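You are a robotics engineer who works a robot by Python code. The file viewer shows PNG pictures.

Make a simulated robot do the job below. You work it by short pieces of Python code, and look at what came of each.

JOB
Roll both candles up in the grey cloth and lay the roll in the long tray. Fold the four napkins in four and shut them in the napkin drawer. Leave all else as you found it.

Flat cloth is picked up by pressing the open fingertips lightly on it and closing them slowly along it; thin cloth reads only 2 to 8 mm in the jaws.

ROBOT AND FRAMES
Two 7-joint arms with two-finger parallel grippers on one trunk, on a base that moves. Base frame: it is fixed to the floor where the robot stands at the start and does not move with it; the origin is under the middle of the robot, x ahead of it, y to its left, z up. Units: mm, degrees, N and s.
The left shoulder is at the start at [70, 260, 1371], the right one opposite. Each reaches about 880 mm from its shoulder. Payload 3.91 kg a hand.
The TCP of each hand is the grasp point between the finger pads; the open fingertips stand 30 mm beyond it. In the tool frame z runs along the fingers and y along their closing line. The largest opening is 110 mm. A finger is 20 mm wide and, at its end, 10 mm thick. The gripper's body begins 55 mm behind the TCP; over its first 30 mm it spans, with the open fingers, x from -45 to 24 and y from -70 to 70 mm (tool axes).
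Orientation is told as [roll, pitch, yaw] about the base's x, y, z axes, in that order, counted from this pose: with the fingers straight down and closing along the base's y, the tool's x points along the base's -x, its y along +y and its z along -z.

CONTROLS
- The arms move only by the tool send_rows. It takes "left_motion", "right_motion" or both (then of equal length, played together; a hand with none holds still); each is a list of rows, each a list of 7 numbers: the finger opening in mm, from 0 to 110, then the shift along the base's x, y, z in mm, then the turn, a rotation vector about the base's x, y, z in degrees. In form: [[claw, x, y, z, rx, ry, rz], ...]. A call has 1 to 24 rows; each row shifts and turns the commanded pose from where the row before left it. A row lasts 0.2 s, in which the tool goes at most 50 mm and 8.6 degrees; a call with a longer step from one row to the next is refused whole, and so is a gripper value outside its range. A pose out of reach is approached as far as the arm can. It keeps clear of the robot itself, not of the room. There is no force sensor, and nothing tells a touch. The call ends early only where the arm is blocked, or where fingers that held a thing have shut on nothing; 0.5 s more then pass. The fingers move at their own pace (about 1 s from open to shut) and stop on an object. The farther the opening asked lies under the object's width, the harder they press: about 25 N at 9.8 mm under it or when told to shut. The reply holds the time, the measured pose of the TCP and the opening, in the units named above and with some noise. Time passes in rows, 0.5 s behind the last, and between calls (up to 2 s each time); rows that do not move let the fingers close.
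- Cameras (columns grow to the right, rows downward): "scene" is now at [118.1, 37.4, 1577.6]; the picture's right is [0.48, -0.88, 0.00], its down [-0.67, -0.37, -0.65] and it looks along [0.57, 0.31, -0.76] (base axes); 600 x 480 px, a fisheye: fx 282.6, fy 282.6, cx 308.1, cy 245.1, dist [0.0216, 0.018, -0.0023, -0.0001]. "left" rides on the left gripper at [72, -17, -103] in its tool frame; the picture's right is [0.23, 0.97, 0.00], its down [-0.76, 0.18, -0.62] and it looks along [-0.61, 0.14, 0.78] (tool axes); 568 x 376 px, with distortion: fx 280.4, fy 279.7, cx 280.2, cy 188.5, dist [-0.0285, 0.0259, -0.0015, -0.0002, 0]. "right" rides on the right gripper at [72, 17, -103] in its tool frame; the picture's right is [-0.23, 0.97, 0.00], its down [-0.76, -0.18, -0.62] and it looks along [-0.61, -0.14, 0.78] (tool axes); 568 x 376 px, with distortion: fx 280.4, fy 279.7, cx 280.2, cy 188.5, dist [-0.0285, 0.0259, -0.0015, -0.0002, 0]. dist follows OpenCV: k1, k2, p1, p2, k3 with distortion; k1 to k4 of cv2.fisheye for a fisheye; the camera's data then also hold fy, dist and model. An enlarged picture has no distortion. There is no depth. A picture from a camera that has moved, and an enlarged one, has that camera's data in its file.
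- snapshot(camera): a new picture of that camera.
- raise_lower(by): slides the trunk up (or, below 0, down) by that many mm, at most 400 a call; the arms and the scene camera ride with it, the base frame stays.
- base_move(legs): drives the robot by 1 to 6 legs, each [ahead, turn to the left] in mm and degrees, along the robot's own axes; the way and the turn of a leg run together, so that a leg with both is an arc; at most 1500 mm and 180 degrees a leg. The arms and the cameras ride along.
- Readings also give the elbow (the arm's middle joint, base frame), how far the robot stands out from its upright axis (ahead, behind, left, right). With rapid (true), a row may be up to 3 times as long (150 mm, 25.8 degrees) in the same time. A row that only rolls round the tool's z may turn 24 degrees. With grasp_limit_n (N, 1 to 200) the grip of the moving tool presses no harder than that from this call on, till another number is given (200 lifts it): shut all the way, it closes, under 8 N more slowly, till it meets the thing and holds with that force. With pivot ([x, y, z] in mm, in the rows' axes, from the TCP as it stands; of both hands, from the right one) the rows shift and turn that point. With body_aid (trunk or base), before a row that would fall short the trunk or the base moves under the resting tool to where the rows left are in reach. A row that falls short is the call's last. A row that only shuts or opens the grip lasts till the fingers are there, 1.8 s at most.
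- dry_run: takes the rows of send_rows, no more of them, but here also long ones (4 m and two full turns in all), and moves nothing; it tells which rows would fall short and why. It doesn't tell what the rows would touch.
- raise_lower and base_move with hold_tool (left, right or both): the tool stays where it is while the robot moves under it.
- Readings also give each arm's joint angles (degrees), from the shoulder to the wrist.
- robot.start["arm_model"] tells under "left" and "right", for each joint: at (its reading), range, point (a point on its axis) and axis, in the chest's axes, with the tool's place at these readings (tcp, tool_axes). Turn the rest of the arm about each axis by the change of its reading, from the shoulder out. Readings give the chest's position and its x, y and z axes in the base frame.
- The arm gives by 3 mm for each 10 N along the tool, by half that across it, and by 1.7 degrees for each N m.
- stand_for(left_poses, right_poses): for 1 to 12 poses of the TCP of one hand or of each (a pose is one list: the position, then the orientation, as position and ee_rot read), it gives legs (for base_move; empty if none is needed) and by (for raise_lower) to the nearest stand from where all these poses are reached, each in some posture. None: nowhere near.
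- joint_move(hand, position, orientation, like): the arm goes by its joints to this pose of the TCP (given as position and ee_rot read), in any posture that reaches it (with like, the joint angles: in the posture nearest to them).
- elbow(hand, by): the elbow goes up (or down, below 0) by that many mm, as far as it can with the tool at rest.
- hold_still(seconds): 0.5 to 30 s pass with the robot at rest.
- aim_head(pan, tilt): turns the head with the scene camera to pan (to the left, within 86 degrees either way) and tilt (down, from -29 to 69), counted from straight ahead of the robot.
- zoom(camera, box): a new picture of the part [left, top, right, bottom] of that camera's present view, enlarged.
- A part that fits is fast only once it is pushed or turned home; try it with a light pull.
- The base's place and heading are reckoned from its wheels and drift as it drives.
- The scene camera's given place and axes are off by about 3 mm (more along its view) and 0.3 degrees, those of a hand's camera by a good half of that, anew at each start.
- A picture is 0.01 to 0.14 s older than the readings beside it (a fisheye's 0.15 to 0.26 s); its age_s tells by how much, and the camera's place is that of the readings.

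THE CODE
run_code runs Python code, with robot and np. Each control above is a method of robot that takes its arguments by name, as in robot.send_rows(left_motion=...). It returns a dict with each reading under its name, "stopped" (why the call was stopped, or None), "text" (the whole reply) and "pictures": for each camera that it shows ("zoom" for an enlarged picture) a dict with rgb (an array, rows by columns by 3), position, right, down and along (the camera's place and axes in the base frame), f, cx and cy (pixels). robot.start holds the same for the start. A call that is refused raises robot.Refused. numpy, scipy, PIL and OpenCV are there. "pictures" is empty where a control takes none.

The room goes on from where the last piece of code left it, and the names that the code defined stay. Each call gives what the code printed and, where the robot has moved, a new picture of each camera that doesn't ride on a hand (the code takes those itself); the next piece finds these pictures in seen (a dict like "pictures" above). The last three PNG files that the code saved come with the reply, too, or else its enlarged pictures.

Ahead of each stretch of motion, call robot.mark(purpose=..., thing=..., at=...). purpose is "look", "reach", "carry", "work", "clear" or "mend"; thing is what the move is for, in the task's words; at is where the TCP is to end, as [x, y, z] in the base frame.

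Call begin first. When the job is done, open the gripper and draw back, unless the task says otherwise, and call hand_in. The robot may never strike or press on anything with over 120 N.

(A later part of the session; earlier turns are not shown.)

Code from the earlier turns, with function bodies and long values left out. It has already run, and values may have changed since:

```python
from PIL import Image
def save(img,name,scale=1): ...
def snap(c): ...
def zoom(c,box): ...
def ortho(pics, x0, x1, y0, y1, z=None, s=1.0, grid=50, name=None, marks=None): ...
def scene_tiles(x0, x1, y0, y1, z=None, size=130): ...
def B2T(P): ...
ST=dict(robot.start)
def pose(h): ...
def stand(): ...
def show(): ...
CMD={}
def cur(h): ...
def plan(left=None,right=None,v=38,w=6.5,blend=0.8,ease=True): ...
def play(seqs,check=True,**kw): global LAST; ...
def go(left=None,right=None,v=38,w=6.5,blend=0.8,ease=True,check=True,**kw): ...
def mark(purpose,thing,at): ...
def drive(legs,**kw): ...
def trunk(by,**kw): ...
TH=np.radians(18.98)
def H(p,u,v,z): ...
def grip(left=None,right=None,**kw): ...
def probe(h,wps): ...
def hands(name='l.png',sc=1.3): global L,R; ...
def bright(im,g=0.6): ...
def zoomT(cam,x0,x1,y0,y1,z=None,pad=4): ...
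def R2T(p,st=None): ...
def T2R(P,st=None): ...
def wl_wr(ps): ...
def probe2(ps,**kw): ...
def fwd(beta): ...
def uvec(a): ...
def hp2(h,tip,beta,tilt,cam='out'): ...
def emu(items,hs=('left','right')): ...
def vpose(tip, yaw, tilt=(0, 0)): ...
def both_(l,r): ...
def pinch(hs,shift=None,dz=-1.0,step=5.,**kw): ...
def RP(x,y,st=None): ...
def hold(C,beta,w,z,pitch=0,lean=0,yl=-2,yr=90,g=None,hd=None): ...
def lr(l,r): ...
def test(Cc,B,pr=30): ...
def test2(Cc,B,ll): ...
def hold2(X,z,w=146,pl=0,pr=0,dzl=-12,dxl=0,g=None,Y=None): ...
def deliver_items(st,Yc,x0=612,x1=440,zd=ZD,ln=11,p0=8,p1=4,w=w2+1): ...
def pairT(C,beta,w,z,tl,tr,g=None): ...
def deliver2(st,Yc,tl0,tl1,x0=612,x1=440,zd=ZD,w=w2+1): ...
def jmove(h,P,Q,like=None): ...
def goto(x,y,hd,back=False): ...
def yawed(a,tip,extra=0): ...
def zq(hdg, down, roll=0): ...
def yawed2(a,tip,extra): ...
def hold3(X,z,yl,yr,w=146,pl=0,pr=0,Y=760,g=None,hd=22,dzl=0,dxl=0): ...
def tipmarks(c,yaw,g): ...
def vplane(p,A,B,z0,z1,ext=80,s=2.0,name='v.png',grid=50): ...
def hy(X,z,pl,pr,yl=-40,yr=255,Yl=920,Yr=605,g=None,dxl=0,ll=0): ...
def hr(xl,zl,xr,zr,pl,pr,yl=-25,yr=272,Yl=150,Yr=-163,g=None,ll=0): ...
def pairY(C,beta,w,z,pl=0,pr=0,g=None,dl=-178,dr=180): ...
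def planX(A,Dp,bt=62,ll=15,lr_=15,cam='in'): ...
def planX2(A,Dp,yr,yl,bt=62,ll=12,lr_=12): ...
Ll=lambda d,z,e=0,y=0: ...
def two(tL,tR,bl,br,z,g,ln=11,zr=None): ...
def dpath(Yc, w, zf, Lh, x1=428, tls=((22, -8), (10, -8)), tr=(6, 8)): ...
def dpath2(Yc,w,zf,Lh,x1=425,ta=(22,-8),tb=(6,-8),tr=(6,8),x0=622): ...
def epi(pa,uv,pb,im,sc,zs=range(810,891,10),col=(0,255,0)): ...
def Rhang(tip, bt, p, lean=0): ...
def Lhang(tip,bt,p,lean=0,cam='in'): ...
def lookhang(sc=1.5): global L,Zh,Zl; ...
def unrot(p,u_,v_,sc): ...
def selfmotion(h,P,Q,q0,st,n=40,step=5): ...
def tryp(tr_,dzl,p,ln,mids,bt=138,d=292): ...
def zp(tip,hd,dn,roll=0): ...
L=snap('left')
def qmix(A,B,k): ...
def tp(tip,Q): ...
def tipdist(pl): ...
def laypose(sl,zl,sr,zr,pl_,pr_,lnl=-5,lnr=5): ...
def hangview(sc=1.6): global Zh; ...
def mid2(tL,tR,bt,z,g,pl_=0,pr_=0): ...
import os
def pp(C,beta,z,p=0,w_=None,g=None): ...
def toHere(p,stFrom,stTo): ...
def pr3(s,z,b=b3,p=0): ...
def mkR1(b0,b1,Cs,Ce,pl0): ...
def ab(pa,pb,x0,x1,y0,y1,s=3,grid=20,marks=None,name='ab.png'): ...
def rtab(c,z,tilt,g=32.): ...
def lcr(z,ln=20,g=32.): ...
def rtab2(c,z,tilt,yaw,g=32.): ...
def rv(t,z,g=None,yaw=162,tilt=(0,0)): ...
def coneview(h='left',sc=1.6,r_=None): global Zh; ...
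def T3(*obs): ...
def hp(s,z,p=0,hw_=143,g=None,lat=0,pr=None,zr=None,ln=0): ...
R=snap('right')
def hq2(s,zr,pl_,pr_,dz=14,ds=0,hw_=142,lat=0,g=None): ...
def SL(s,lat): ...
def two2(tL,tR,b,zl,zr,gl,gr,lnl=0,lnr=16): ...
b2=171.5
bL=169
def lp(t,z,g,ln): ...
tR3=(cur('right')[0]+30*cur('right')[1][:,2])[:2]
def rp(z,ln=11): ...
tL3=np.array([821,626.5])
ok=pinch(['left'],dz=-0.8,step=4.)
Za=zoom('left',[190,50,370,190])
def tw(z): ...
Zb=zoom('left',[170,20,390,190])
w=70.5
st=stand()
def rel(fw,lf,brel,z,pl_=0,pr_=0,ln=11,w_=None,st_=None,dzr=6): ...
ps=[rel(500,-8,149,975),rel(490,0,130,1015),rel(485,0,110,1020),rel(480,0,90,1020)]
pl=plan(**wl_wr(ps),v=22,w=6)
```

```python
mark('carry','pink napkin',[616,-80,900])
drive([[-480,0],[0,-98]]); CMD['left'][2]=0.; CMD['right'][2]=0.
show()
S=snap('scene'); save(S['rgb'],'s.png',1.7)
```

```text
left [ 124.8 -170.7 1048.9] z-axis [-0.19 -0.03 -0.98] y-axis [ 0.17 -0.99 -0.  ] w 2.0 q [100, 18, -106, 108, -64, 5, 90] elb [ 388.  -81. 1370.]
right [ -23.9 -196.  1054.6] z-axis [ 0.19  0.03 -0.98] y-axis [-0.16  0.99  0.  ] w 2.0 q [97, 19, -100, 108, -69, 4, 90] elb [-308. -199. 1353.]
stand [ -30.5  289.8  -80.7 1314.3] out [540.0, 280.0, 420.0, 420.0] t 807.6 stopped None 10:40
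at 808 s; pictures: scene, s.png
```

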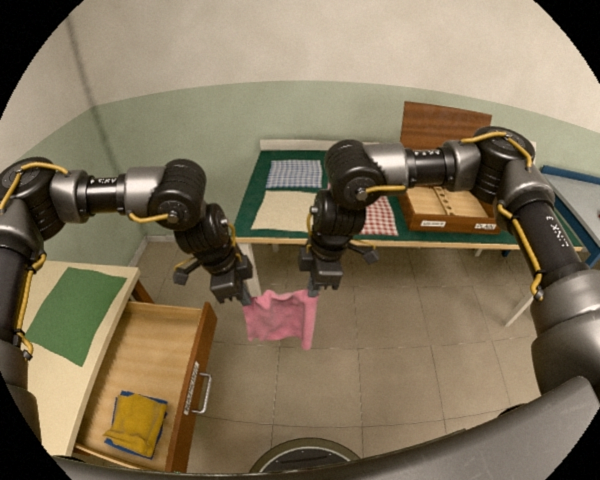

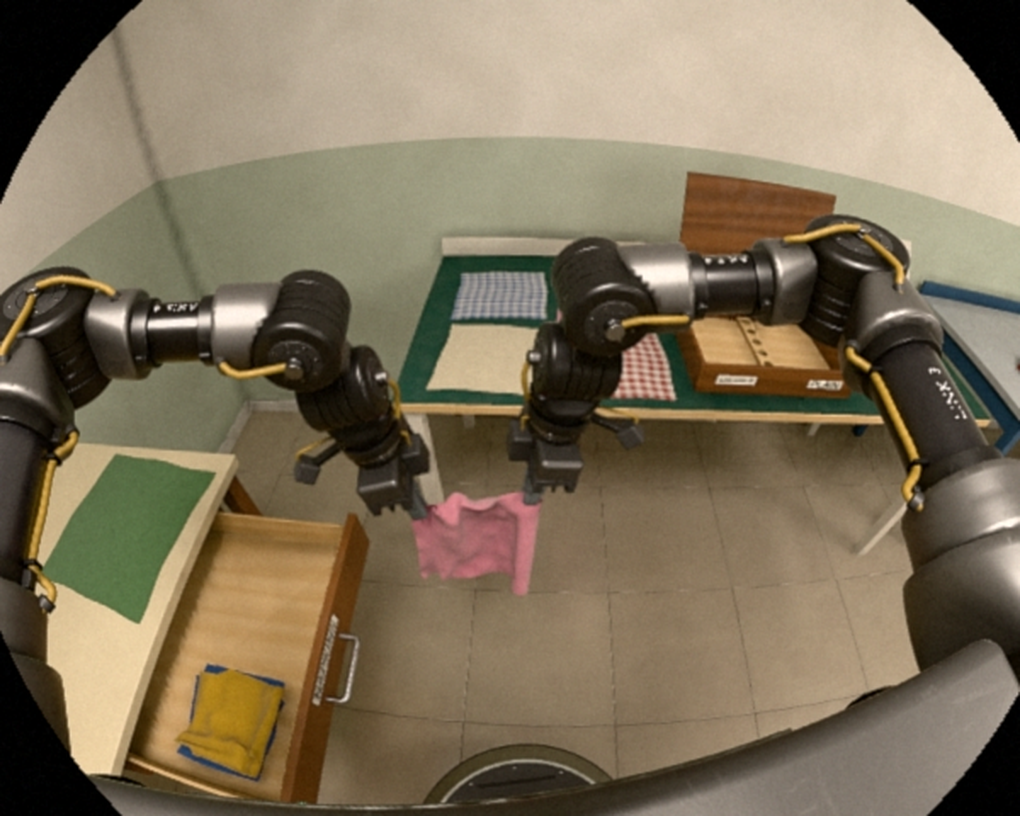

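```python
T=scene_tiles(260,660,-340,260,z=764); ortho(T,240,700,-400,300,z=764,s=1.4,name='o.png')
T2=scene_tiles(620,1060,-440,20); ortho(T2,600,1080,-460,40,s=1.6,name='g.png')
for z in(750,800): print(z,[H(S,u_/1.7,v_/1.7,z).round().tolist() for u_,v_ in((402,404),(700,412),(430,390))])
print('leg foot',H(S,860/1.7,552/1.7,0).round(),H(S,440/1.7,520/1.7,0).round())
```

```text
750 [[293.0, -651.0, 750.0], [-424.0, -643.0, 750.0], [232.0, -702.0, 750.0]]
800 [[273.0, -599.0, 800.0], [-398.0, -591.0, 800.0], [216.0, -647.0, 800.0]]
leg foot [-1368.  -622.    -0.] [ 321. -805.    0.]
at 808 s; pictures: o.png, g.png
```

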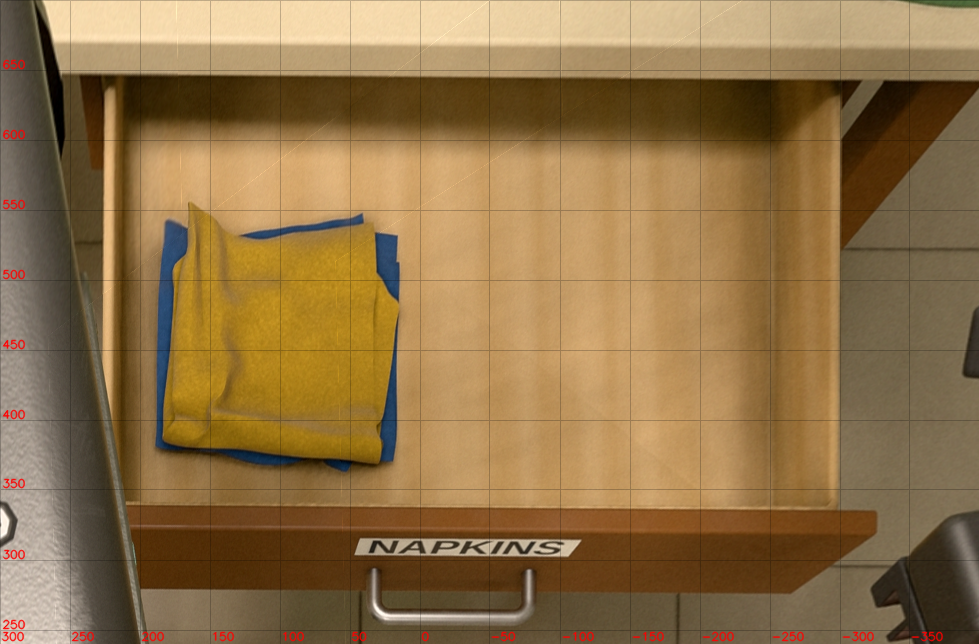

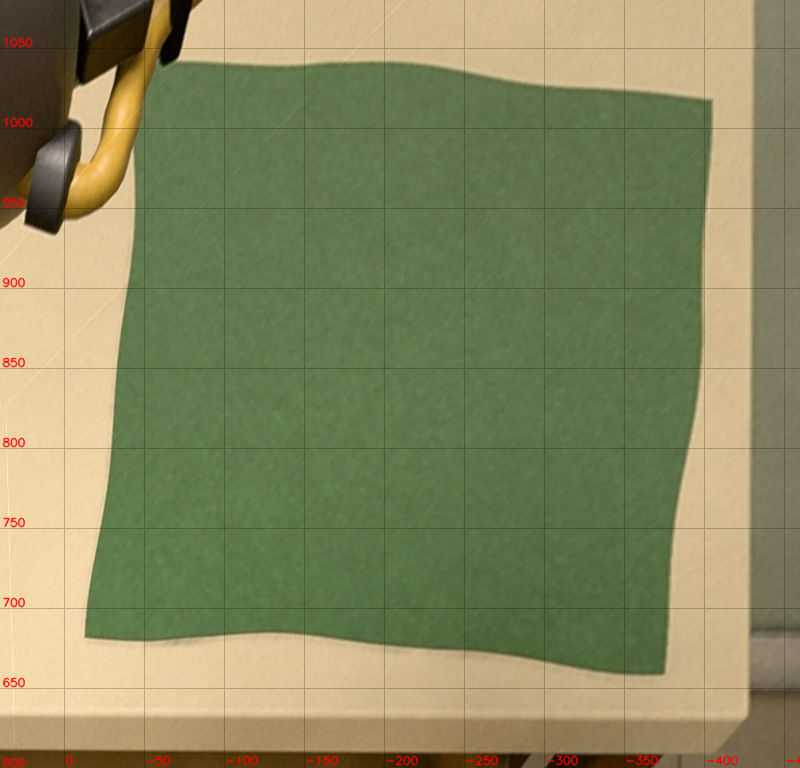

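```python
mark('carry','pink napkin',[616,-150,1020])
drive([[330,-14],[251,93]]); CMD['left'][2]=0.; CMD['right'][2]=0.
show()
S=snap('scene'); save(S['rgb'],'s.png',1.7); hands('l.png',1.4)
```

```text
left [ 613.9 -138.7 1048.6] z-axis [-0.01 -0.19 -0.98] y-axis [ 1.   -0.02 -0.  ] w 2.0 q [100, 19, -106, 108, -64, 5, 90] elb [ 575.  137. 1370.]
right [ 610.3 -289.2 1054.3] z-axis [ 0.01  0.19 -0.98] y-axis [-1.    0.03  0.  ] w 2.0 q [97, 19, -100, 108, -69, 4, 90] elb [ 559. -569. 1353.]
stand [ 132.4 -204.6   -1.4 1314.3] out [540.0, 280.0, 420.0, 420.0] t 814.5 stopped None 10:41
at 815 s; pictures: scene, s.png, l.png
```

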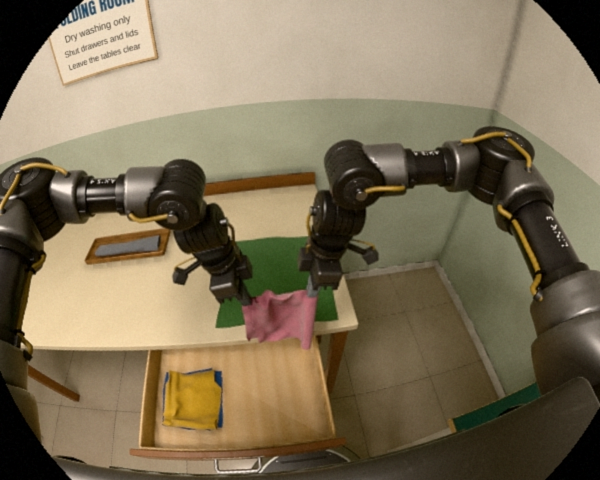

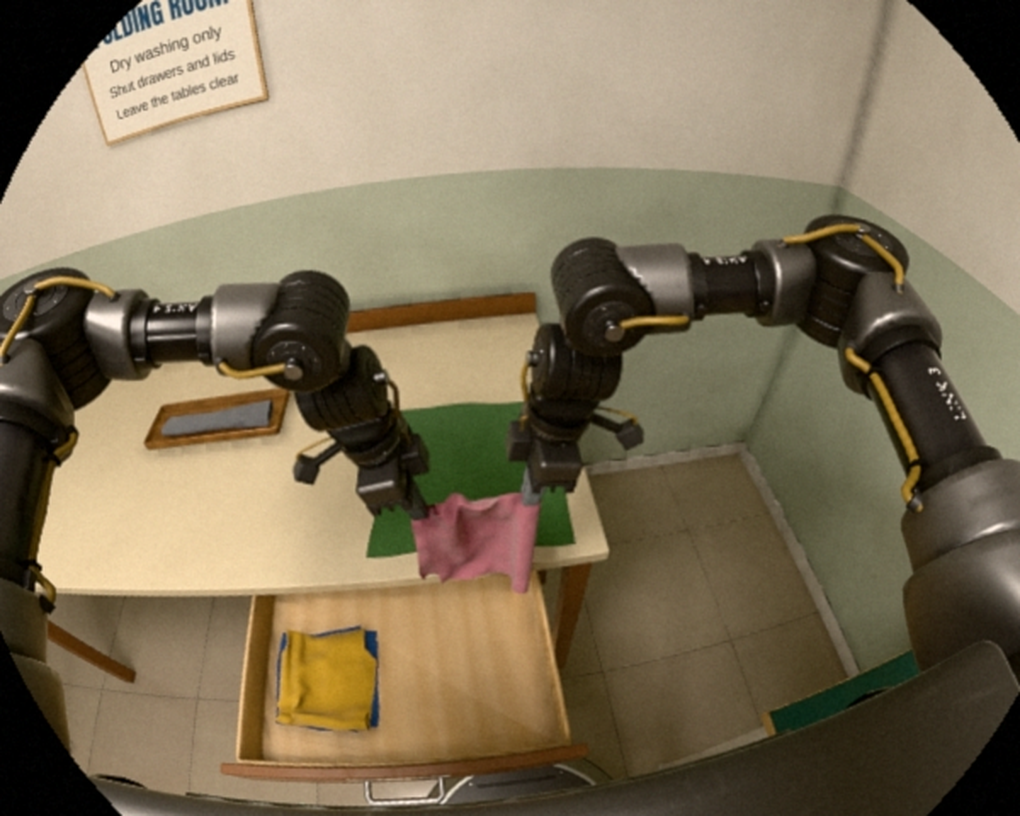

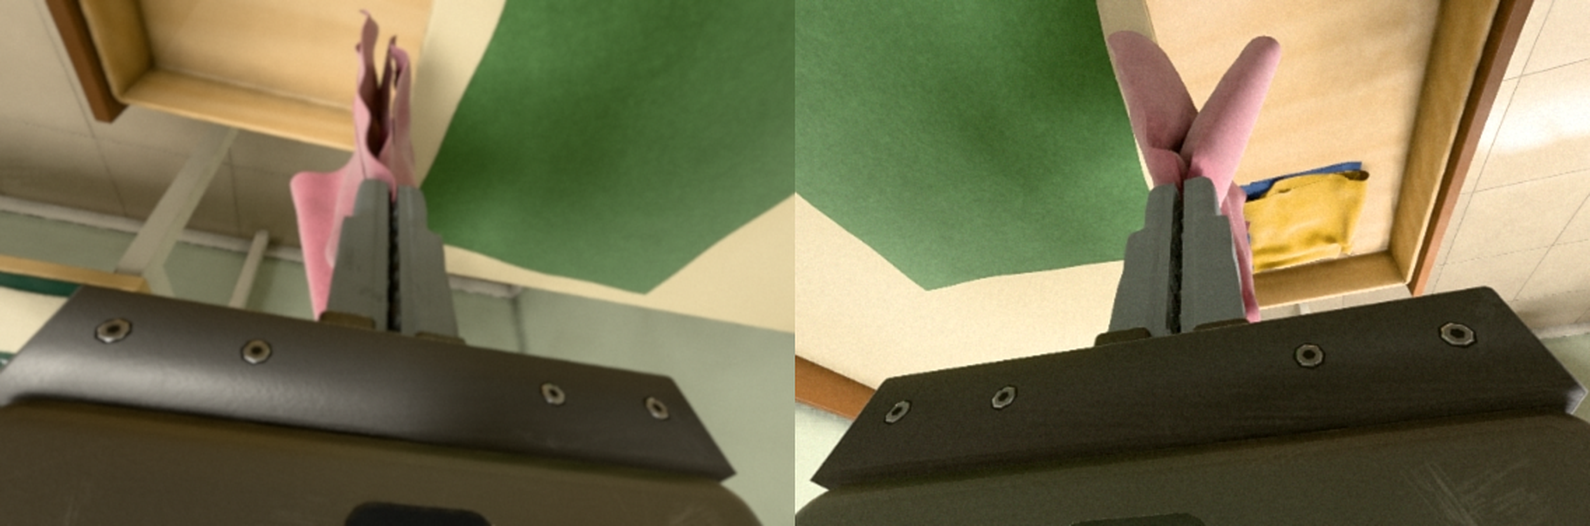

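```python
T=scene_tiles(300,660,-340,260,z=750); ortho(T,280,700,-380,280,z=750,s=1.4,name='o.png')
Yc=-146
def dp(x,z,p,Y=None,g=None,w_=None):
    Y=Yc if Y is None else Y; w_=w if w_ is None else w_
    return {'left':hp2('left',[x,Y+w_,z],90,np.array([p,-11.]))+(g,),'right':hp2('right',[x,Y-w_,z+3],90,np.array([p,11.]))+(g,)}
D0=dp(585,1015,12)
DP=[dp(612,852,18),dp(574,828,16),dp(500,760,10),dp(428,694,4),dp(418,685,3)]
st=stand(); s2=(st[0],st[1],st[2],st[3]-130)
print(probe2([D0])); print(emu([(st,D0),(s2,dp(585,885,12))]+[(s2,p) for p in DP]))
```

```text
OK
every row is in reach
at 815 s; pictures: scene, o.png
```

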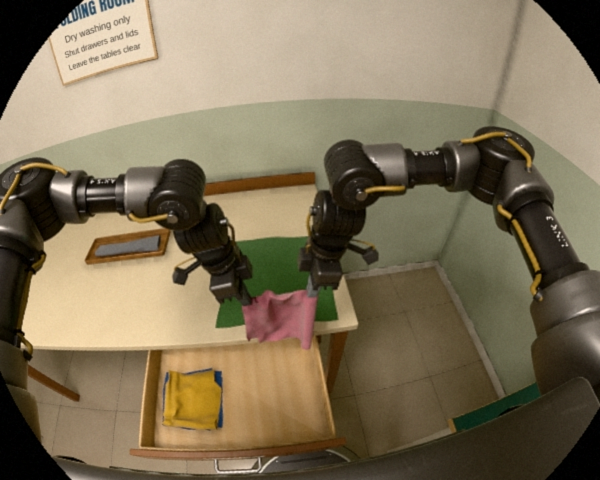

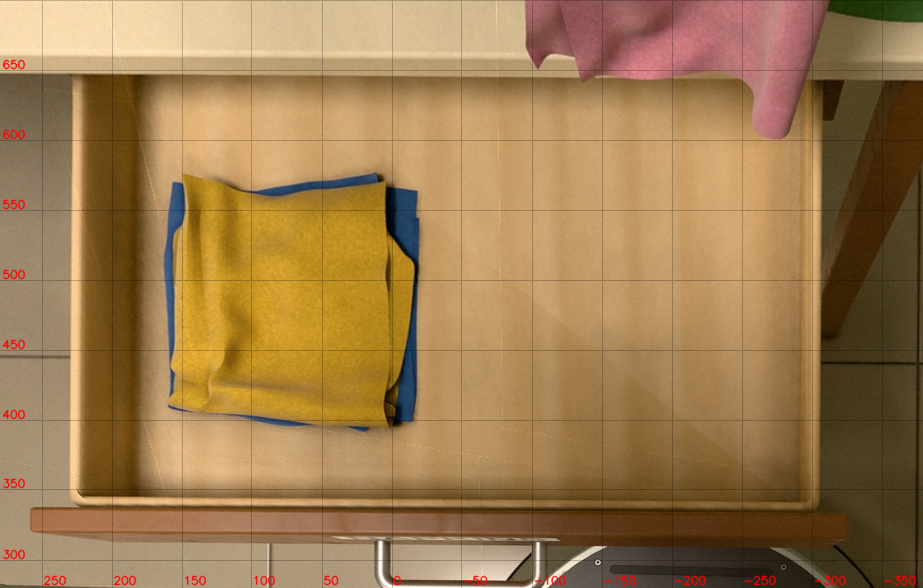

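```python
mark('carry','pink napkin',DP[-1]['left'][0])
go(**wl_wr([D0]),v=26)
trunk(-130); CMD['left'][2]=0.; CMD['right'][2]=0.
hands('l0.png',1.4)
print(probe2(DP))
go(**wl_wr(DP),v=24)
hands('l.png',1.4)
T=scene_tiles(380,630,-280,-20,z=680); ortho(T,340,660,-320,20,z=680,s=2.6,name='o.png'); show()
```

```text
OK
left [417.1 -70.1 714.4] z-axis [ 0.06 -0.19 -0.98] y-axis [1.   0.01 0.06] w 2.0 q [69, 24, -121, 129, -56, -45, 94] elb [ 537.  178. 1040.]
right [ 416.1 -222.9  716.9] z-axis [ 0.05  0.19 -0.98] y-axis [-1.   -0.   -0.05] w 2.0 q [69, 2, -116, 117, -64, -38, 108] elb [ 544. -459. 1035.]
stand [ 131.9 -204.8   -1.4 1183.8] out [500.0, 280.0, 470.0, 330.0] t 822.4 stopped None 10:42
at 822 s; pictures: scene, l0.png, l.png, o.png
```

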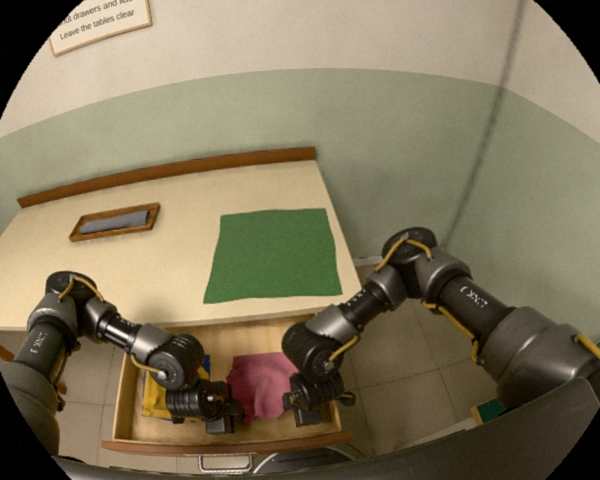

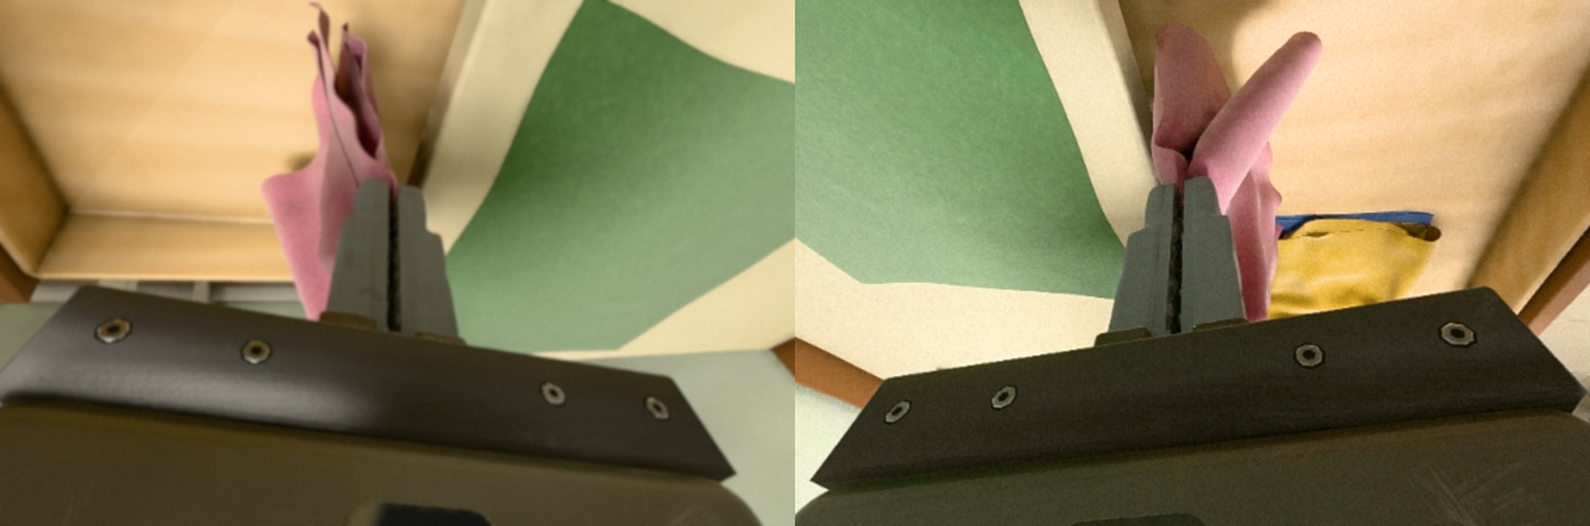

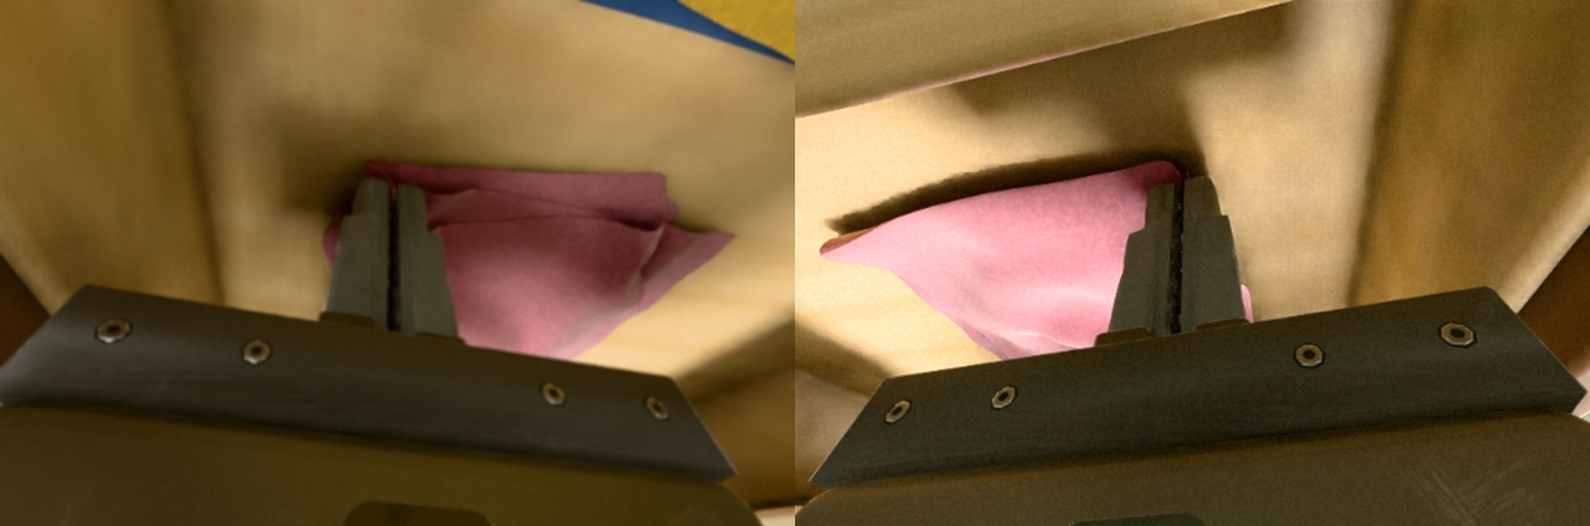

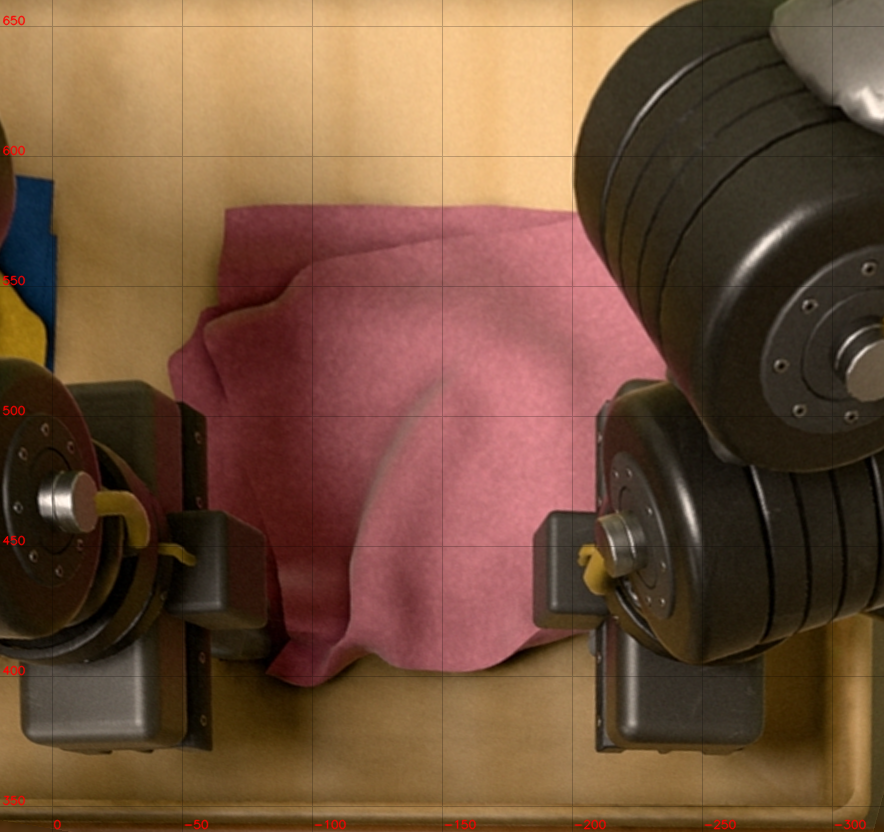

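```python
mark('clear','pink napkin',[430,-60,830])
grip(left=18.,right=16.)
ps=[dp(415,722,3,g=20.),dp(440,790,0,g=26.,w_=100)]
print(probe2(ps))
go(**wl_wr(ps),v=26)
hands('l.png',1.4)
T=scene_tiles(380,630,-280,-20,z=680); ortho(T,340,660,-320,20,z=680,s=2.6,name='o.png')
Zp=zoomT('scene',380,610,-250,-30,z=680); save(bright(Zp['rgb'],.85),'zp.png',1.5); show()
```

```text
OK
left [440.5 -40.8 819.6] z-axis [ 0.01 -0.19 -0.98] y-axis [1.   0.01 0.01] w 25.0 q [86, 29, -117, 142, -62, -29, 106] elb [ 554.  206. 1147.]
right [ 440.2 -252.5  821.7] z-axis [ 0.    0.19 -0.98] y-axis [-1.  0. -0.] w 25.0 q [83, 7, -108, 130, -69, -23, 118] elb [ 570. -492. 1131.]
stand [ 132.  -205.    -1.4 1185. ] out [520.0, 280.0, 500.0, 360.0] t 825.0 stopped None 10:43
at 825 s; pictures: scene, l.png, o.png, zp.png
```

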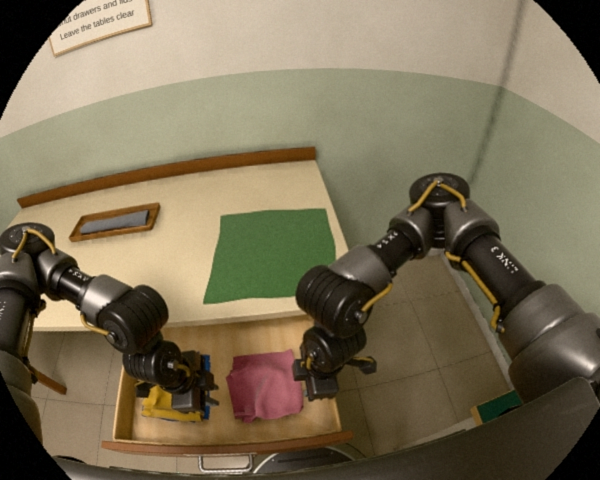

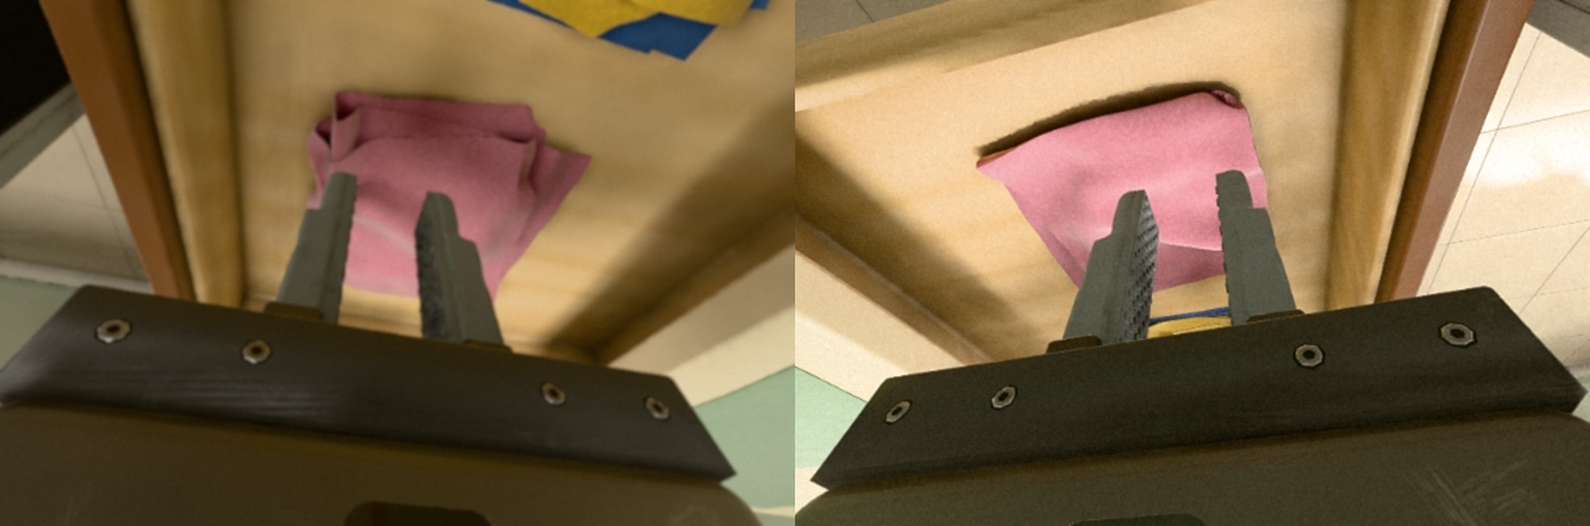

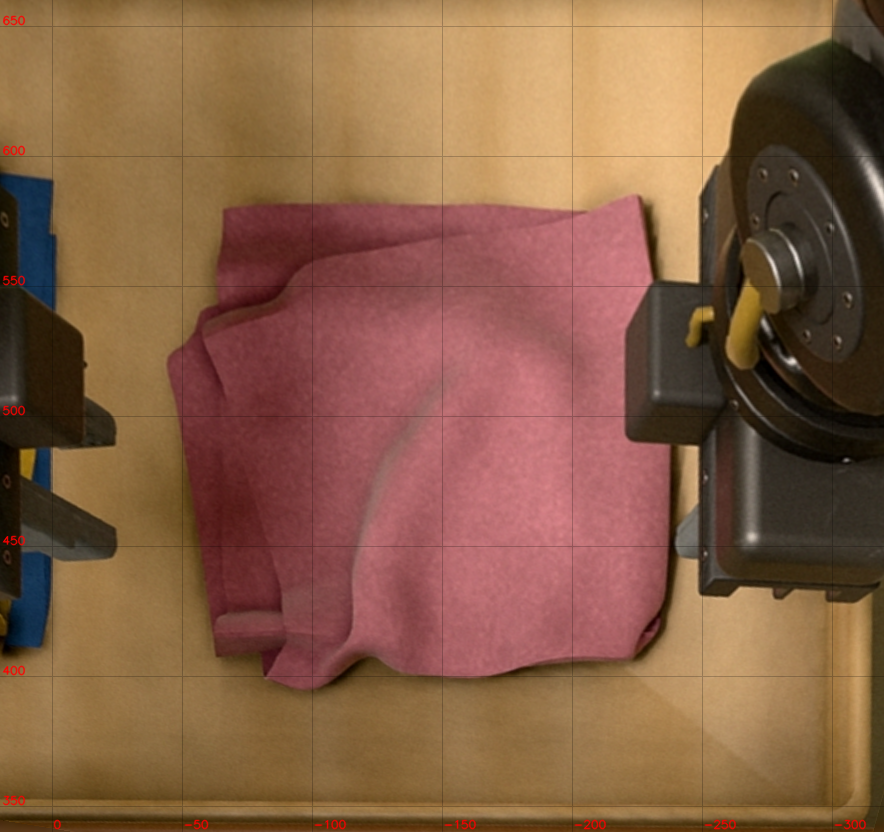

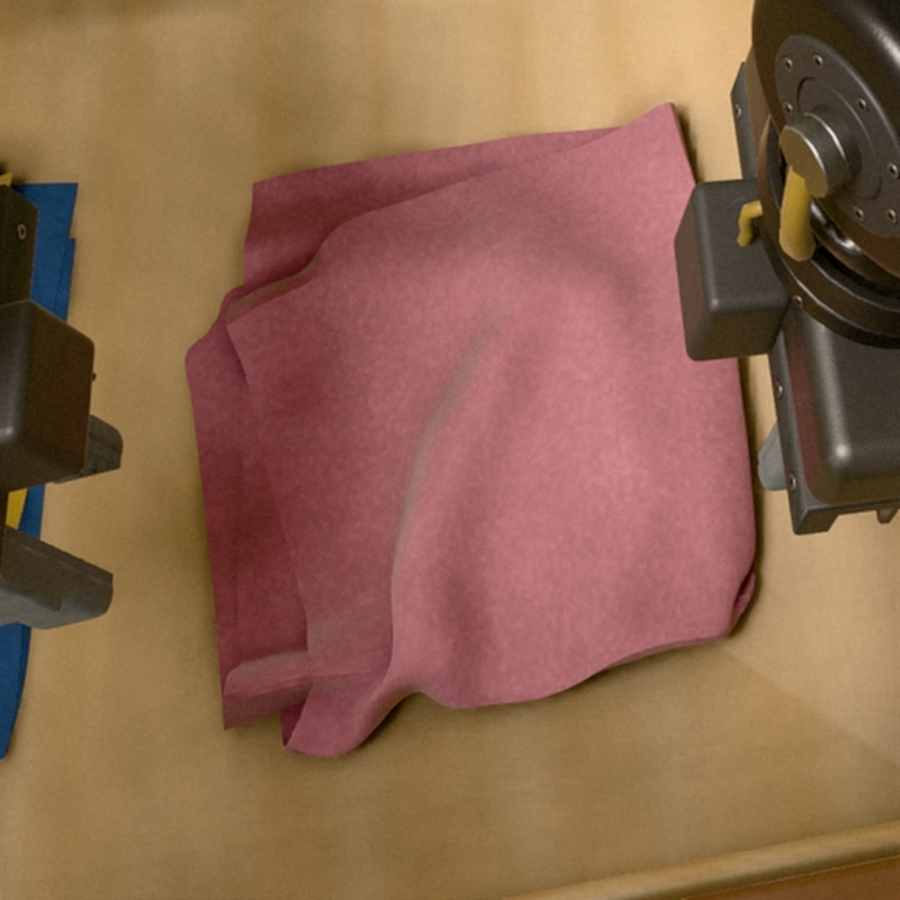

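```python
def ls(x,y,z,g=0.): return hp2('left',[x,y,z],95,-12*uvec(95))+(g,)
ps=[ls(495,-58,740,12.),ls(502,-61.5,690,3.),ls(502,-61.5,677,3.)]
print(probe('left',ps+[ls(530,-63,675.3,3.)]))
mark('work','pink napkin',ls(528,-63,675)[0])
go(left=ps,v=22)
print((pose('left')[0]-cur('left')[0]).round(1),ST['left_gripper_width'])
ZL=zoom('left',[150,50,420,220]); save(ZL['rgb'],'l.png',1.7)
```

```text
OK
[1.2 0.2 1.3] 2.0
at 827 s; pictures: scene, l.png
```

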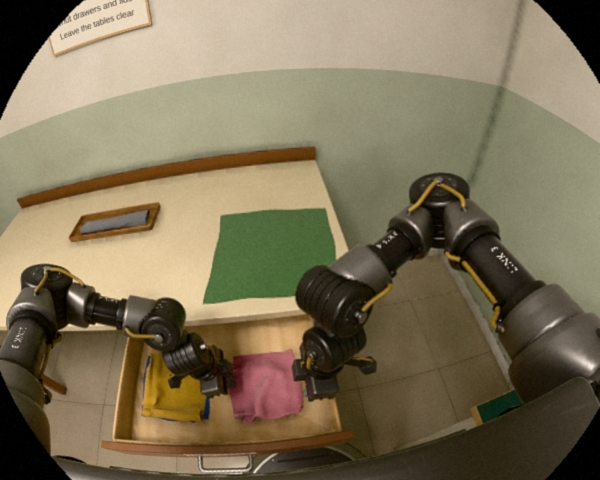

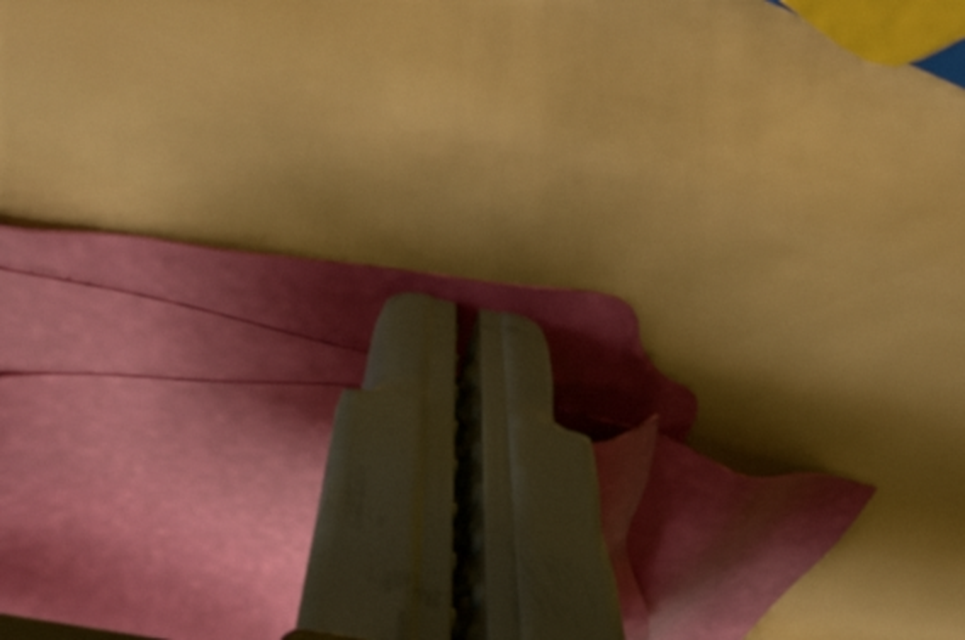

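```python
go(left=[ls(502,-61.5,676.2,3.)],v=5)
go(left=[ls(530,-63,676.2,3.)],v=8)
print((pose('left')[0]-cur('left')[0]).round(1))
mark('clear','pink napkin',[520,-20,840])
go(left=[ls(530,-62,700,3.),ls(520,-10,820,30.)],v=30)
T=scene_tiles(380,630,-280,-20,z=680); ortho(T,340,660,-320,20,z=680,s=2.6,name='o.png')
Zp=zoomT('scene',380,610,-250,-30,z=680); save(bright(Zp['rgb'],.85),'zp.png',1.5); hands('l.png',1.4)
```

```text
[-0.5 -0.2  2.1]
at 831 s; pictures: scene, o.png, zp.png, l.png
```

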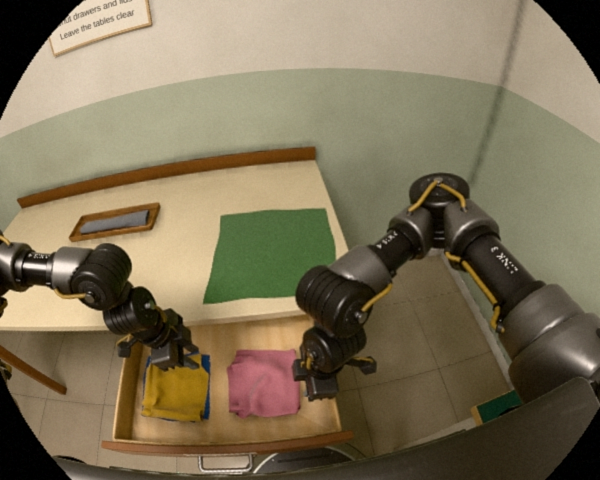

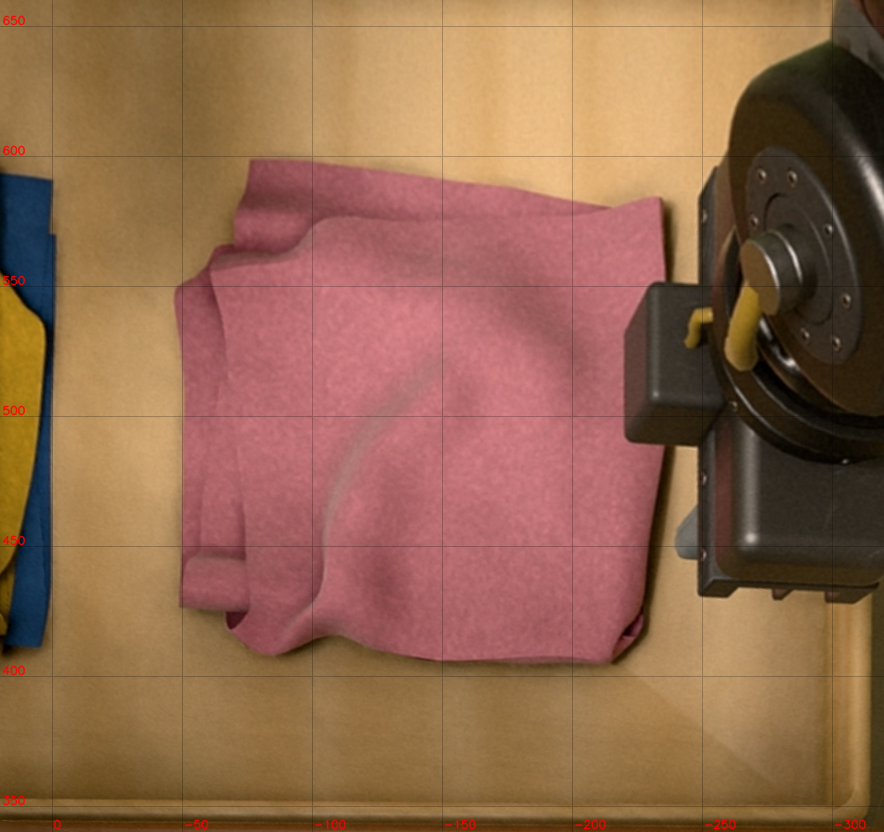

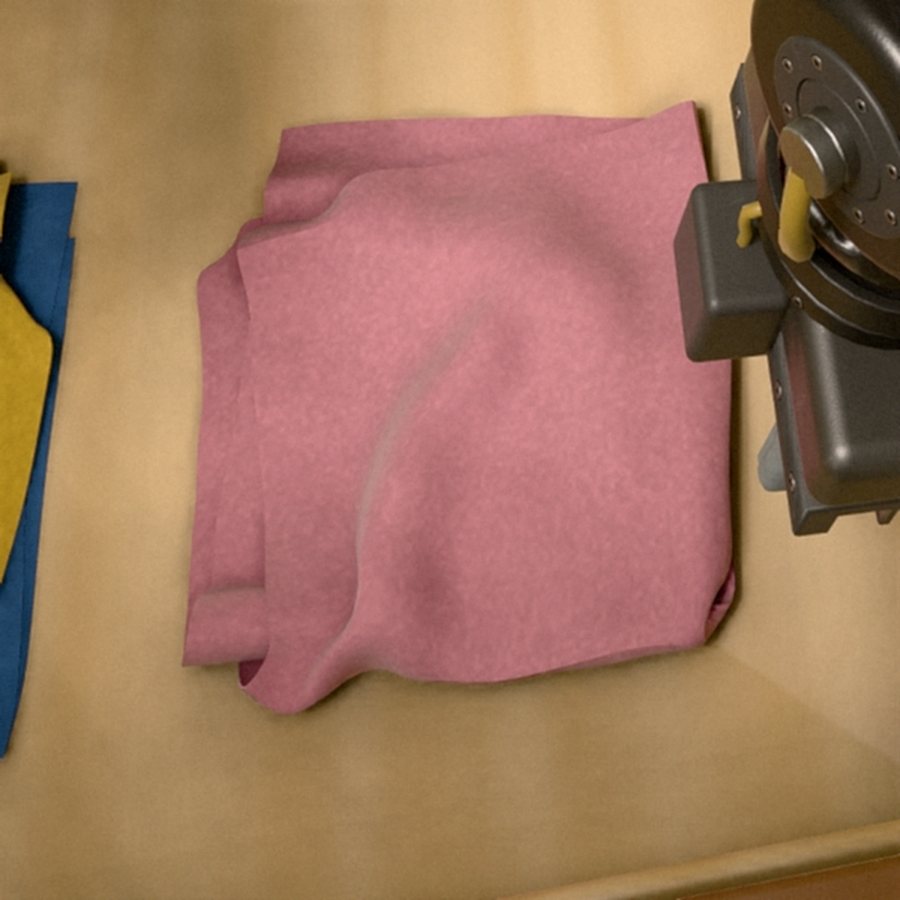

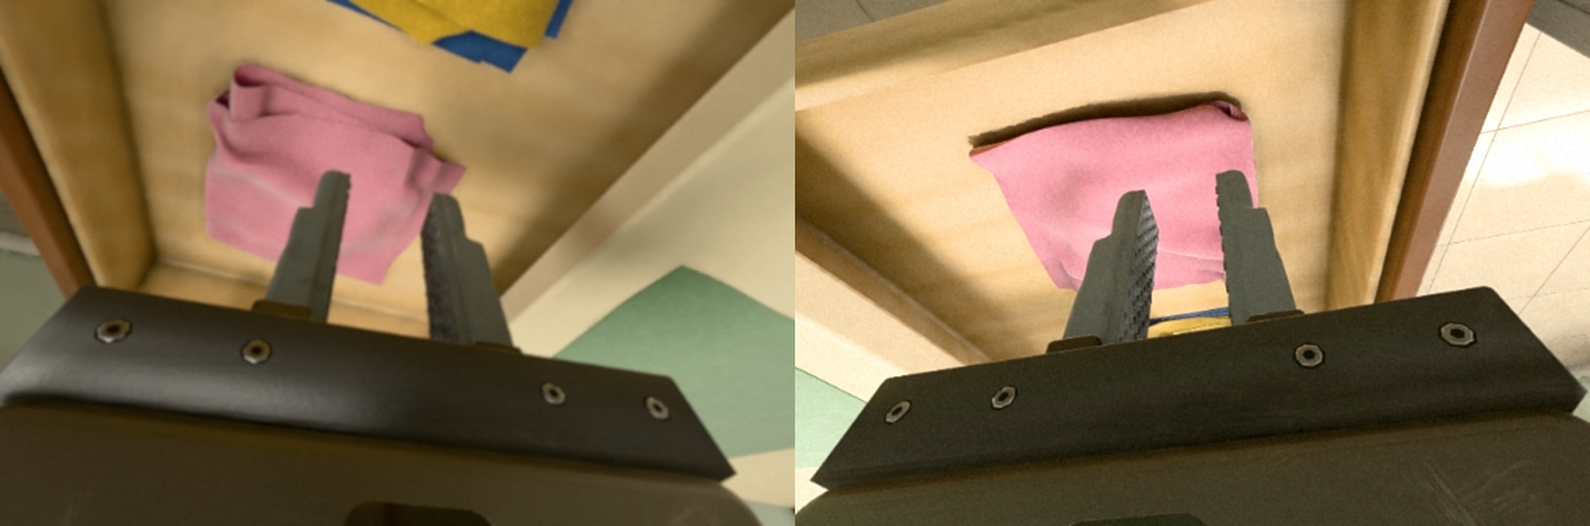

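```python
T=scene_tiles(640,1060,-420,10); raw=ortho(T,620,1080,-440,20,s=2,name='o.png')
NL=np.array([682,-13.]); NR=np.array([659,-375.])
bG=86.4; uG=uvec(bG); fG=fwd(bG)
def gp(C,b,hw_,z,pl_=0,pr_=0,g=None,dzr=0):
    uu=uvec(b); ff=fwd(b); C=np.array(C,float)
    return {'left':vpose([*(C+hw_*uu),z],b-90,pl_*ff)+(g,),'right':vpose([*(C-hw_*uu),z+dzr],b+90,pr_*ff)+(g,)}
Cg=(NL+NR)/2+9*fG
st=stand(); sA=(st[0],st[1],st[2],st[3]+220)
sB=(290,440,20,sA[3]); N=np.array([715,595.]); bt=80; u=uvec(bt); f=fwd(bt)
items=[(st,gp(Cg,bG,158,860)),(st,gp(Cg,bG,158,801)),(st,gp(Cg,bG,143,801)),(st,gp(Cg-[20,0],bG,143,950,-10,-10)),(sA,gp(Cg-[20,0],bG,143,1170,-10,-10))]
items+=[(sB,gp(N+s*f,bt,143,z,p,p)) for s,z,p in((-20,1165,-12),(50,1100,-8),(150,1000,0),(200,955,8),(160,935,5),(90,880,0),(30,806,0))]
sC=(290,440,20,sA[3]-110)
items+=[(sB,two2(N+8*f,N+170*f,170,965,965,30.,30.,0,16)),(sC,two2(N+8*f,N+170*f,170,801,801,30.,30.,0,16))]
sD=(290,440,-45,sC[3]); sE=(290,440,-45,sC[3]-120)
items+=[(sC,rel(480,-60,135,1015,w_=80,st_=sC)),(sD,pairT([596,97],90,80,1018,(18,-8),(6,8)))]+[(sE,p) for p in dpath2(97,80,695,Lh=168,x0=616)]
print(sA[3],emu(items))
```

```text
1404.5 left hand would fall short: row 9, 16, 17, 18, 19, 20, 21 (row 9: joint 3 at its end (1 is at the shoulder); short by 29.0 mm and 3.0 degrees; the last pose is in reach with the trunk moved by 150.0 mm
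at 831 s; pictures: scene, o.png
```

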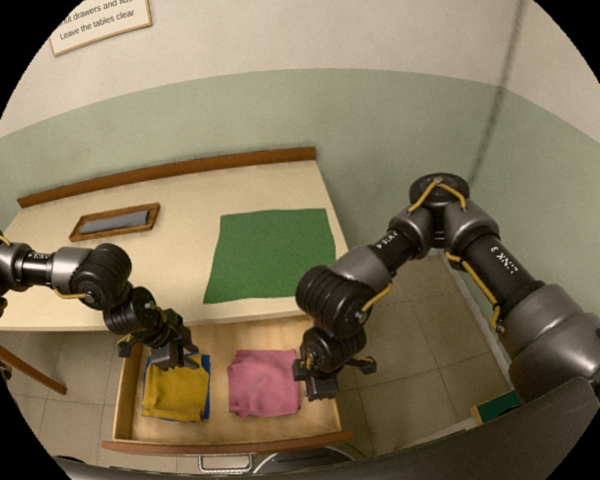

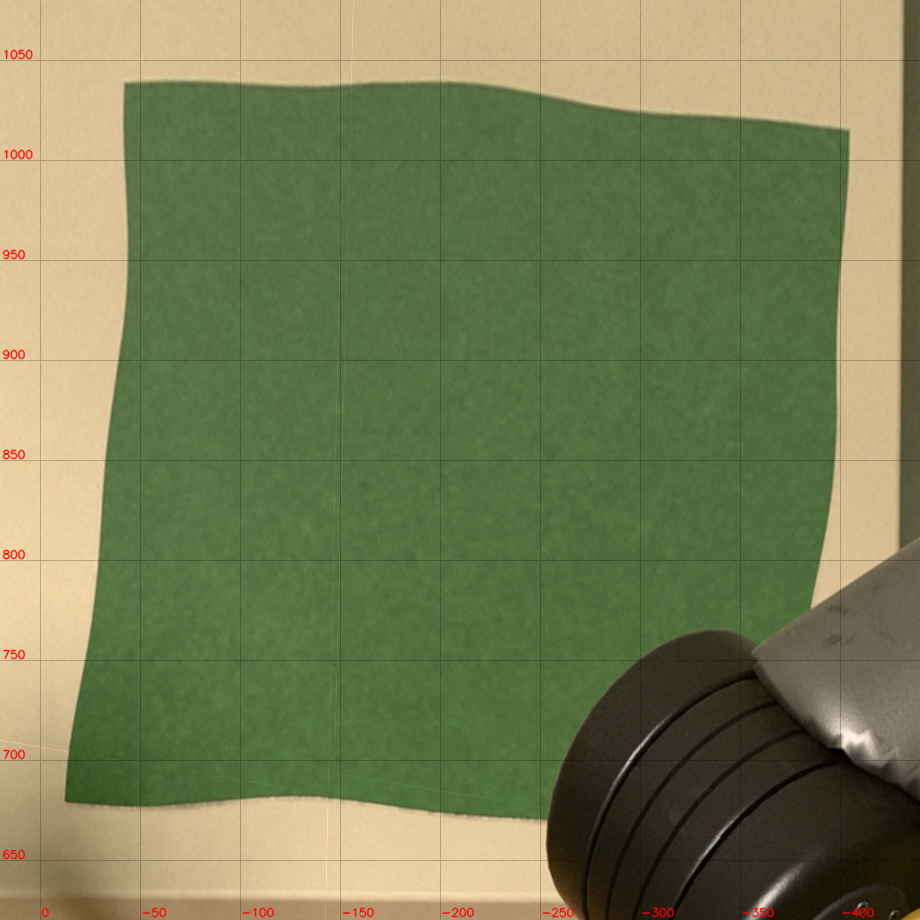

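```python
base=items[:5]
for cz,pf in((1404,15),(1380,12),(1404,20)):
    sB=(290,440,20,cz); sC=(290,440,20,1314)
    it=base+[(sB,gp(N+s*f,bt,143,z,p,p)) for s,z,p in((-20,1165,-10),(50,1100,-5),(150,1000,pf-6),(200,955,pf),(160,935,pf-4),(90,880,0),(30,806,0))]
    it+=[(sB,two2(N+8*f,N+170*f,170,855+cz-1314,855+cz-1314,30.,30.,0,16)),(sC,two2(N+8*f,N+170*f,170,801,801,30.,30.,0,16))]
    sD=(235,415,-39,1314); sE=(235,415,-39,1180)
    it+=[(sD,pairT([596,97],90,80,1018,(18,-8),(6,8)))]+[(sE,p) for p in dpath2(97,80,695,Lh=168,x0=616)]
    print(cz,pf,emu(it))
def rp_(C,b,hw_,z,p=0,g=None): return gp(C,b,hw_,z,p,p,g)
m1={'left':vpose([590,-15,860],-45)+(30.,),'right':vpose([540,-320,860],125)+(30.,)}
print(probe2([m1,gp(Cg,bG,158,845,g=30.)],w=8.4))
```

```text
1404 15 right hand would fall short: row 14 (row 14: joint 3 at its end (1 is at the shoulder); short by 14.0 mm and 0.0 degrees; another posture of the arm reaches the last pose
1380 12 right hand would fall short: row 14 (row 14: joint 3 at its end (1 is at the shoulder); short by 10.0 mm and 0.0 degrees; another posture of the arm reaches the last pose
1404 20 right hand would fall short: row 14 (row 14: joint 3 at its end (1 is at the shoulder); short by 15.0 mm and 0.0 degrees; another posture of the arm reaches the last pose
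OK
at 831 s; pictures: scene
```

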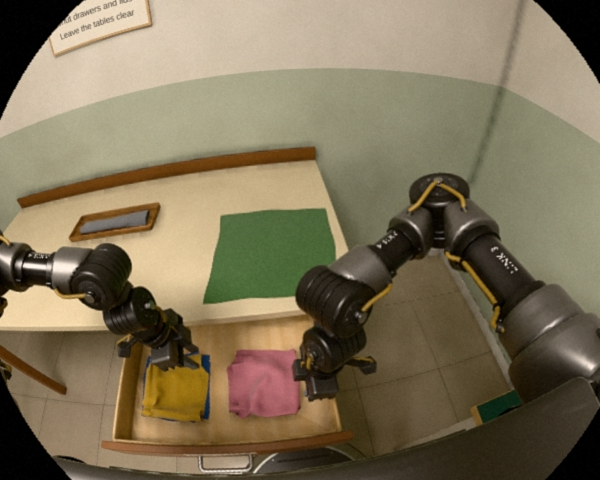

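```python
tL=np.array([687,-37.]); tR=np.array([669,-353.])
def gq(tL,tR,z,g,bl=86,br=88): return {'left':vpose([*tL,z],bl-90)+(g,),'right':vpose([*tR,z],br+90)+(g,)}
hv=gq(tL,tR,838,30.)
mark('reach','green napkin',gq(tL,tR,801,30.)['left'][0])
go(**wl_wr([m1,hv]),v=34,w=8.4)
hands('l.png',1.4)
ZL=zoom('left',[150,30,420,220]); ZR=zoom('right',[150,30,420,220])
ortho([L,ZL],650,750,-90,10,s=7,grid=10,name='a.png',marks=tipmarks(tL,-4,30)); ortho([R,ZR],630,730,-400,-300,s=7,grid=10,name='b.png',marks=tipmarks(tR,-2,30))
save(np.hstack([np.array(Image.open('a.png')),np.array(Image.open('b.png'))]),'ab.png'); os.remove('a.png'); os.remove('b.png'); show()
```

```text
left [686.8 -37.3 867.7] z-axis [ 0.  0. -1.] y-axis [0.07 1.   0.  ] w 30.0 q [95, 21, -111, 91, -71, 4, 157] elb [ 574.  155. 1207.]
right [ 669.9 -353.5  867.3] z-axis [-0.  0. -1.] y-axis [-0.03 -1.   -0.  ] w 31.0 q [100, 14, -120, 92, -62, 9, -12] elb [ 564. -540. 1236.]
stand [ 131.9 -204.9   -1.4 1184.5] out [640.0, 280.0, 450.0, 400.0] t 833.7 stopped None 10:46
at 834 s; pictures: scene, l.png, ab.png
```

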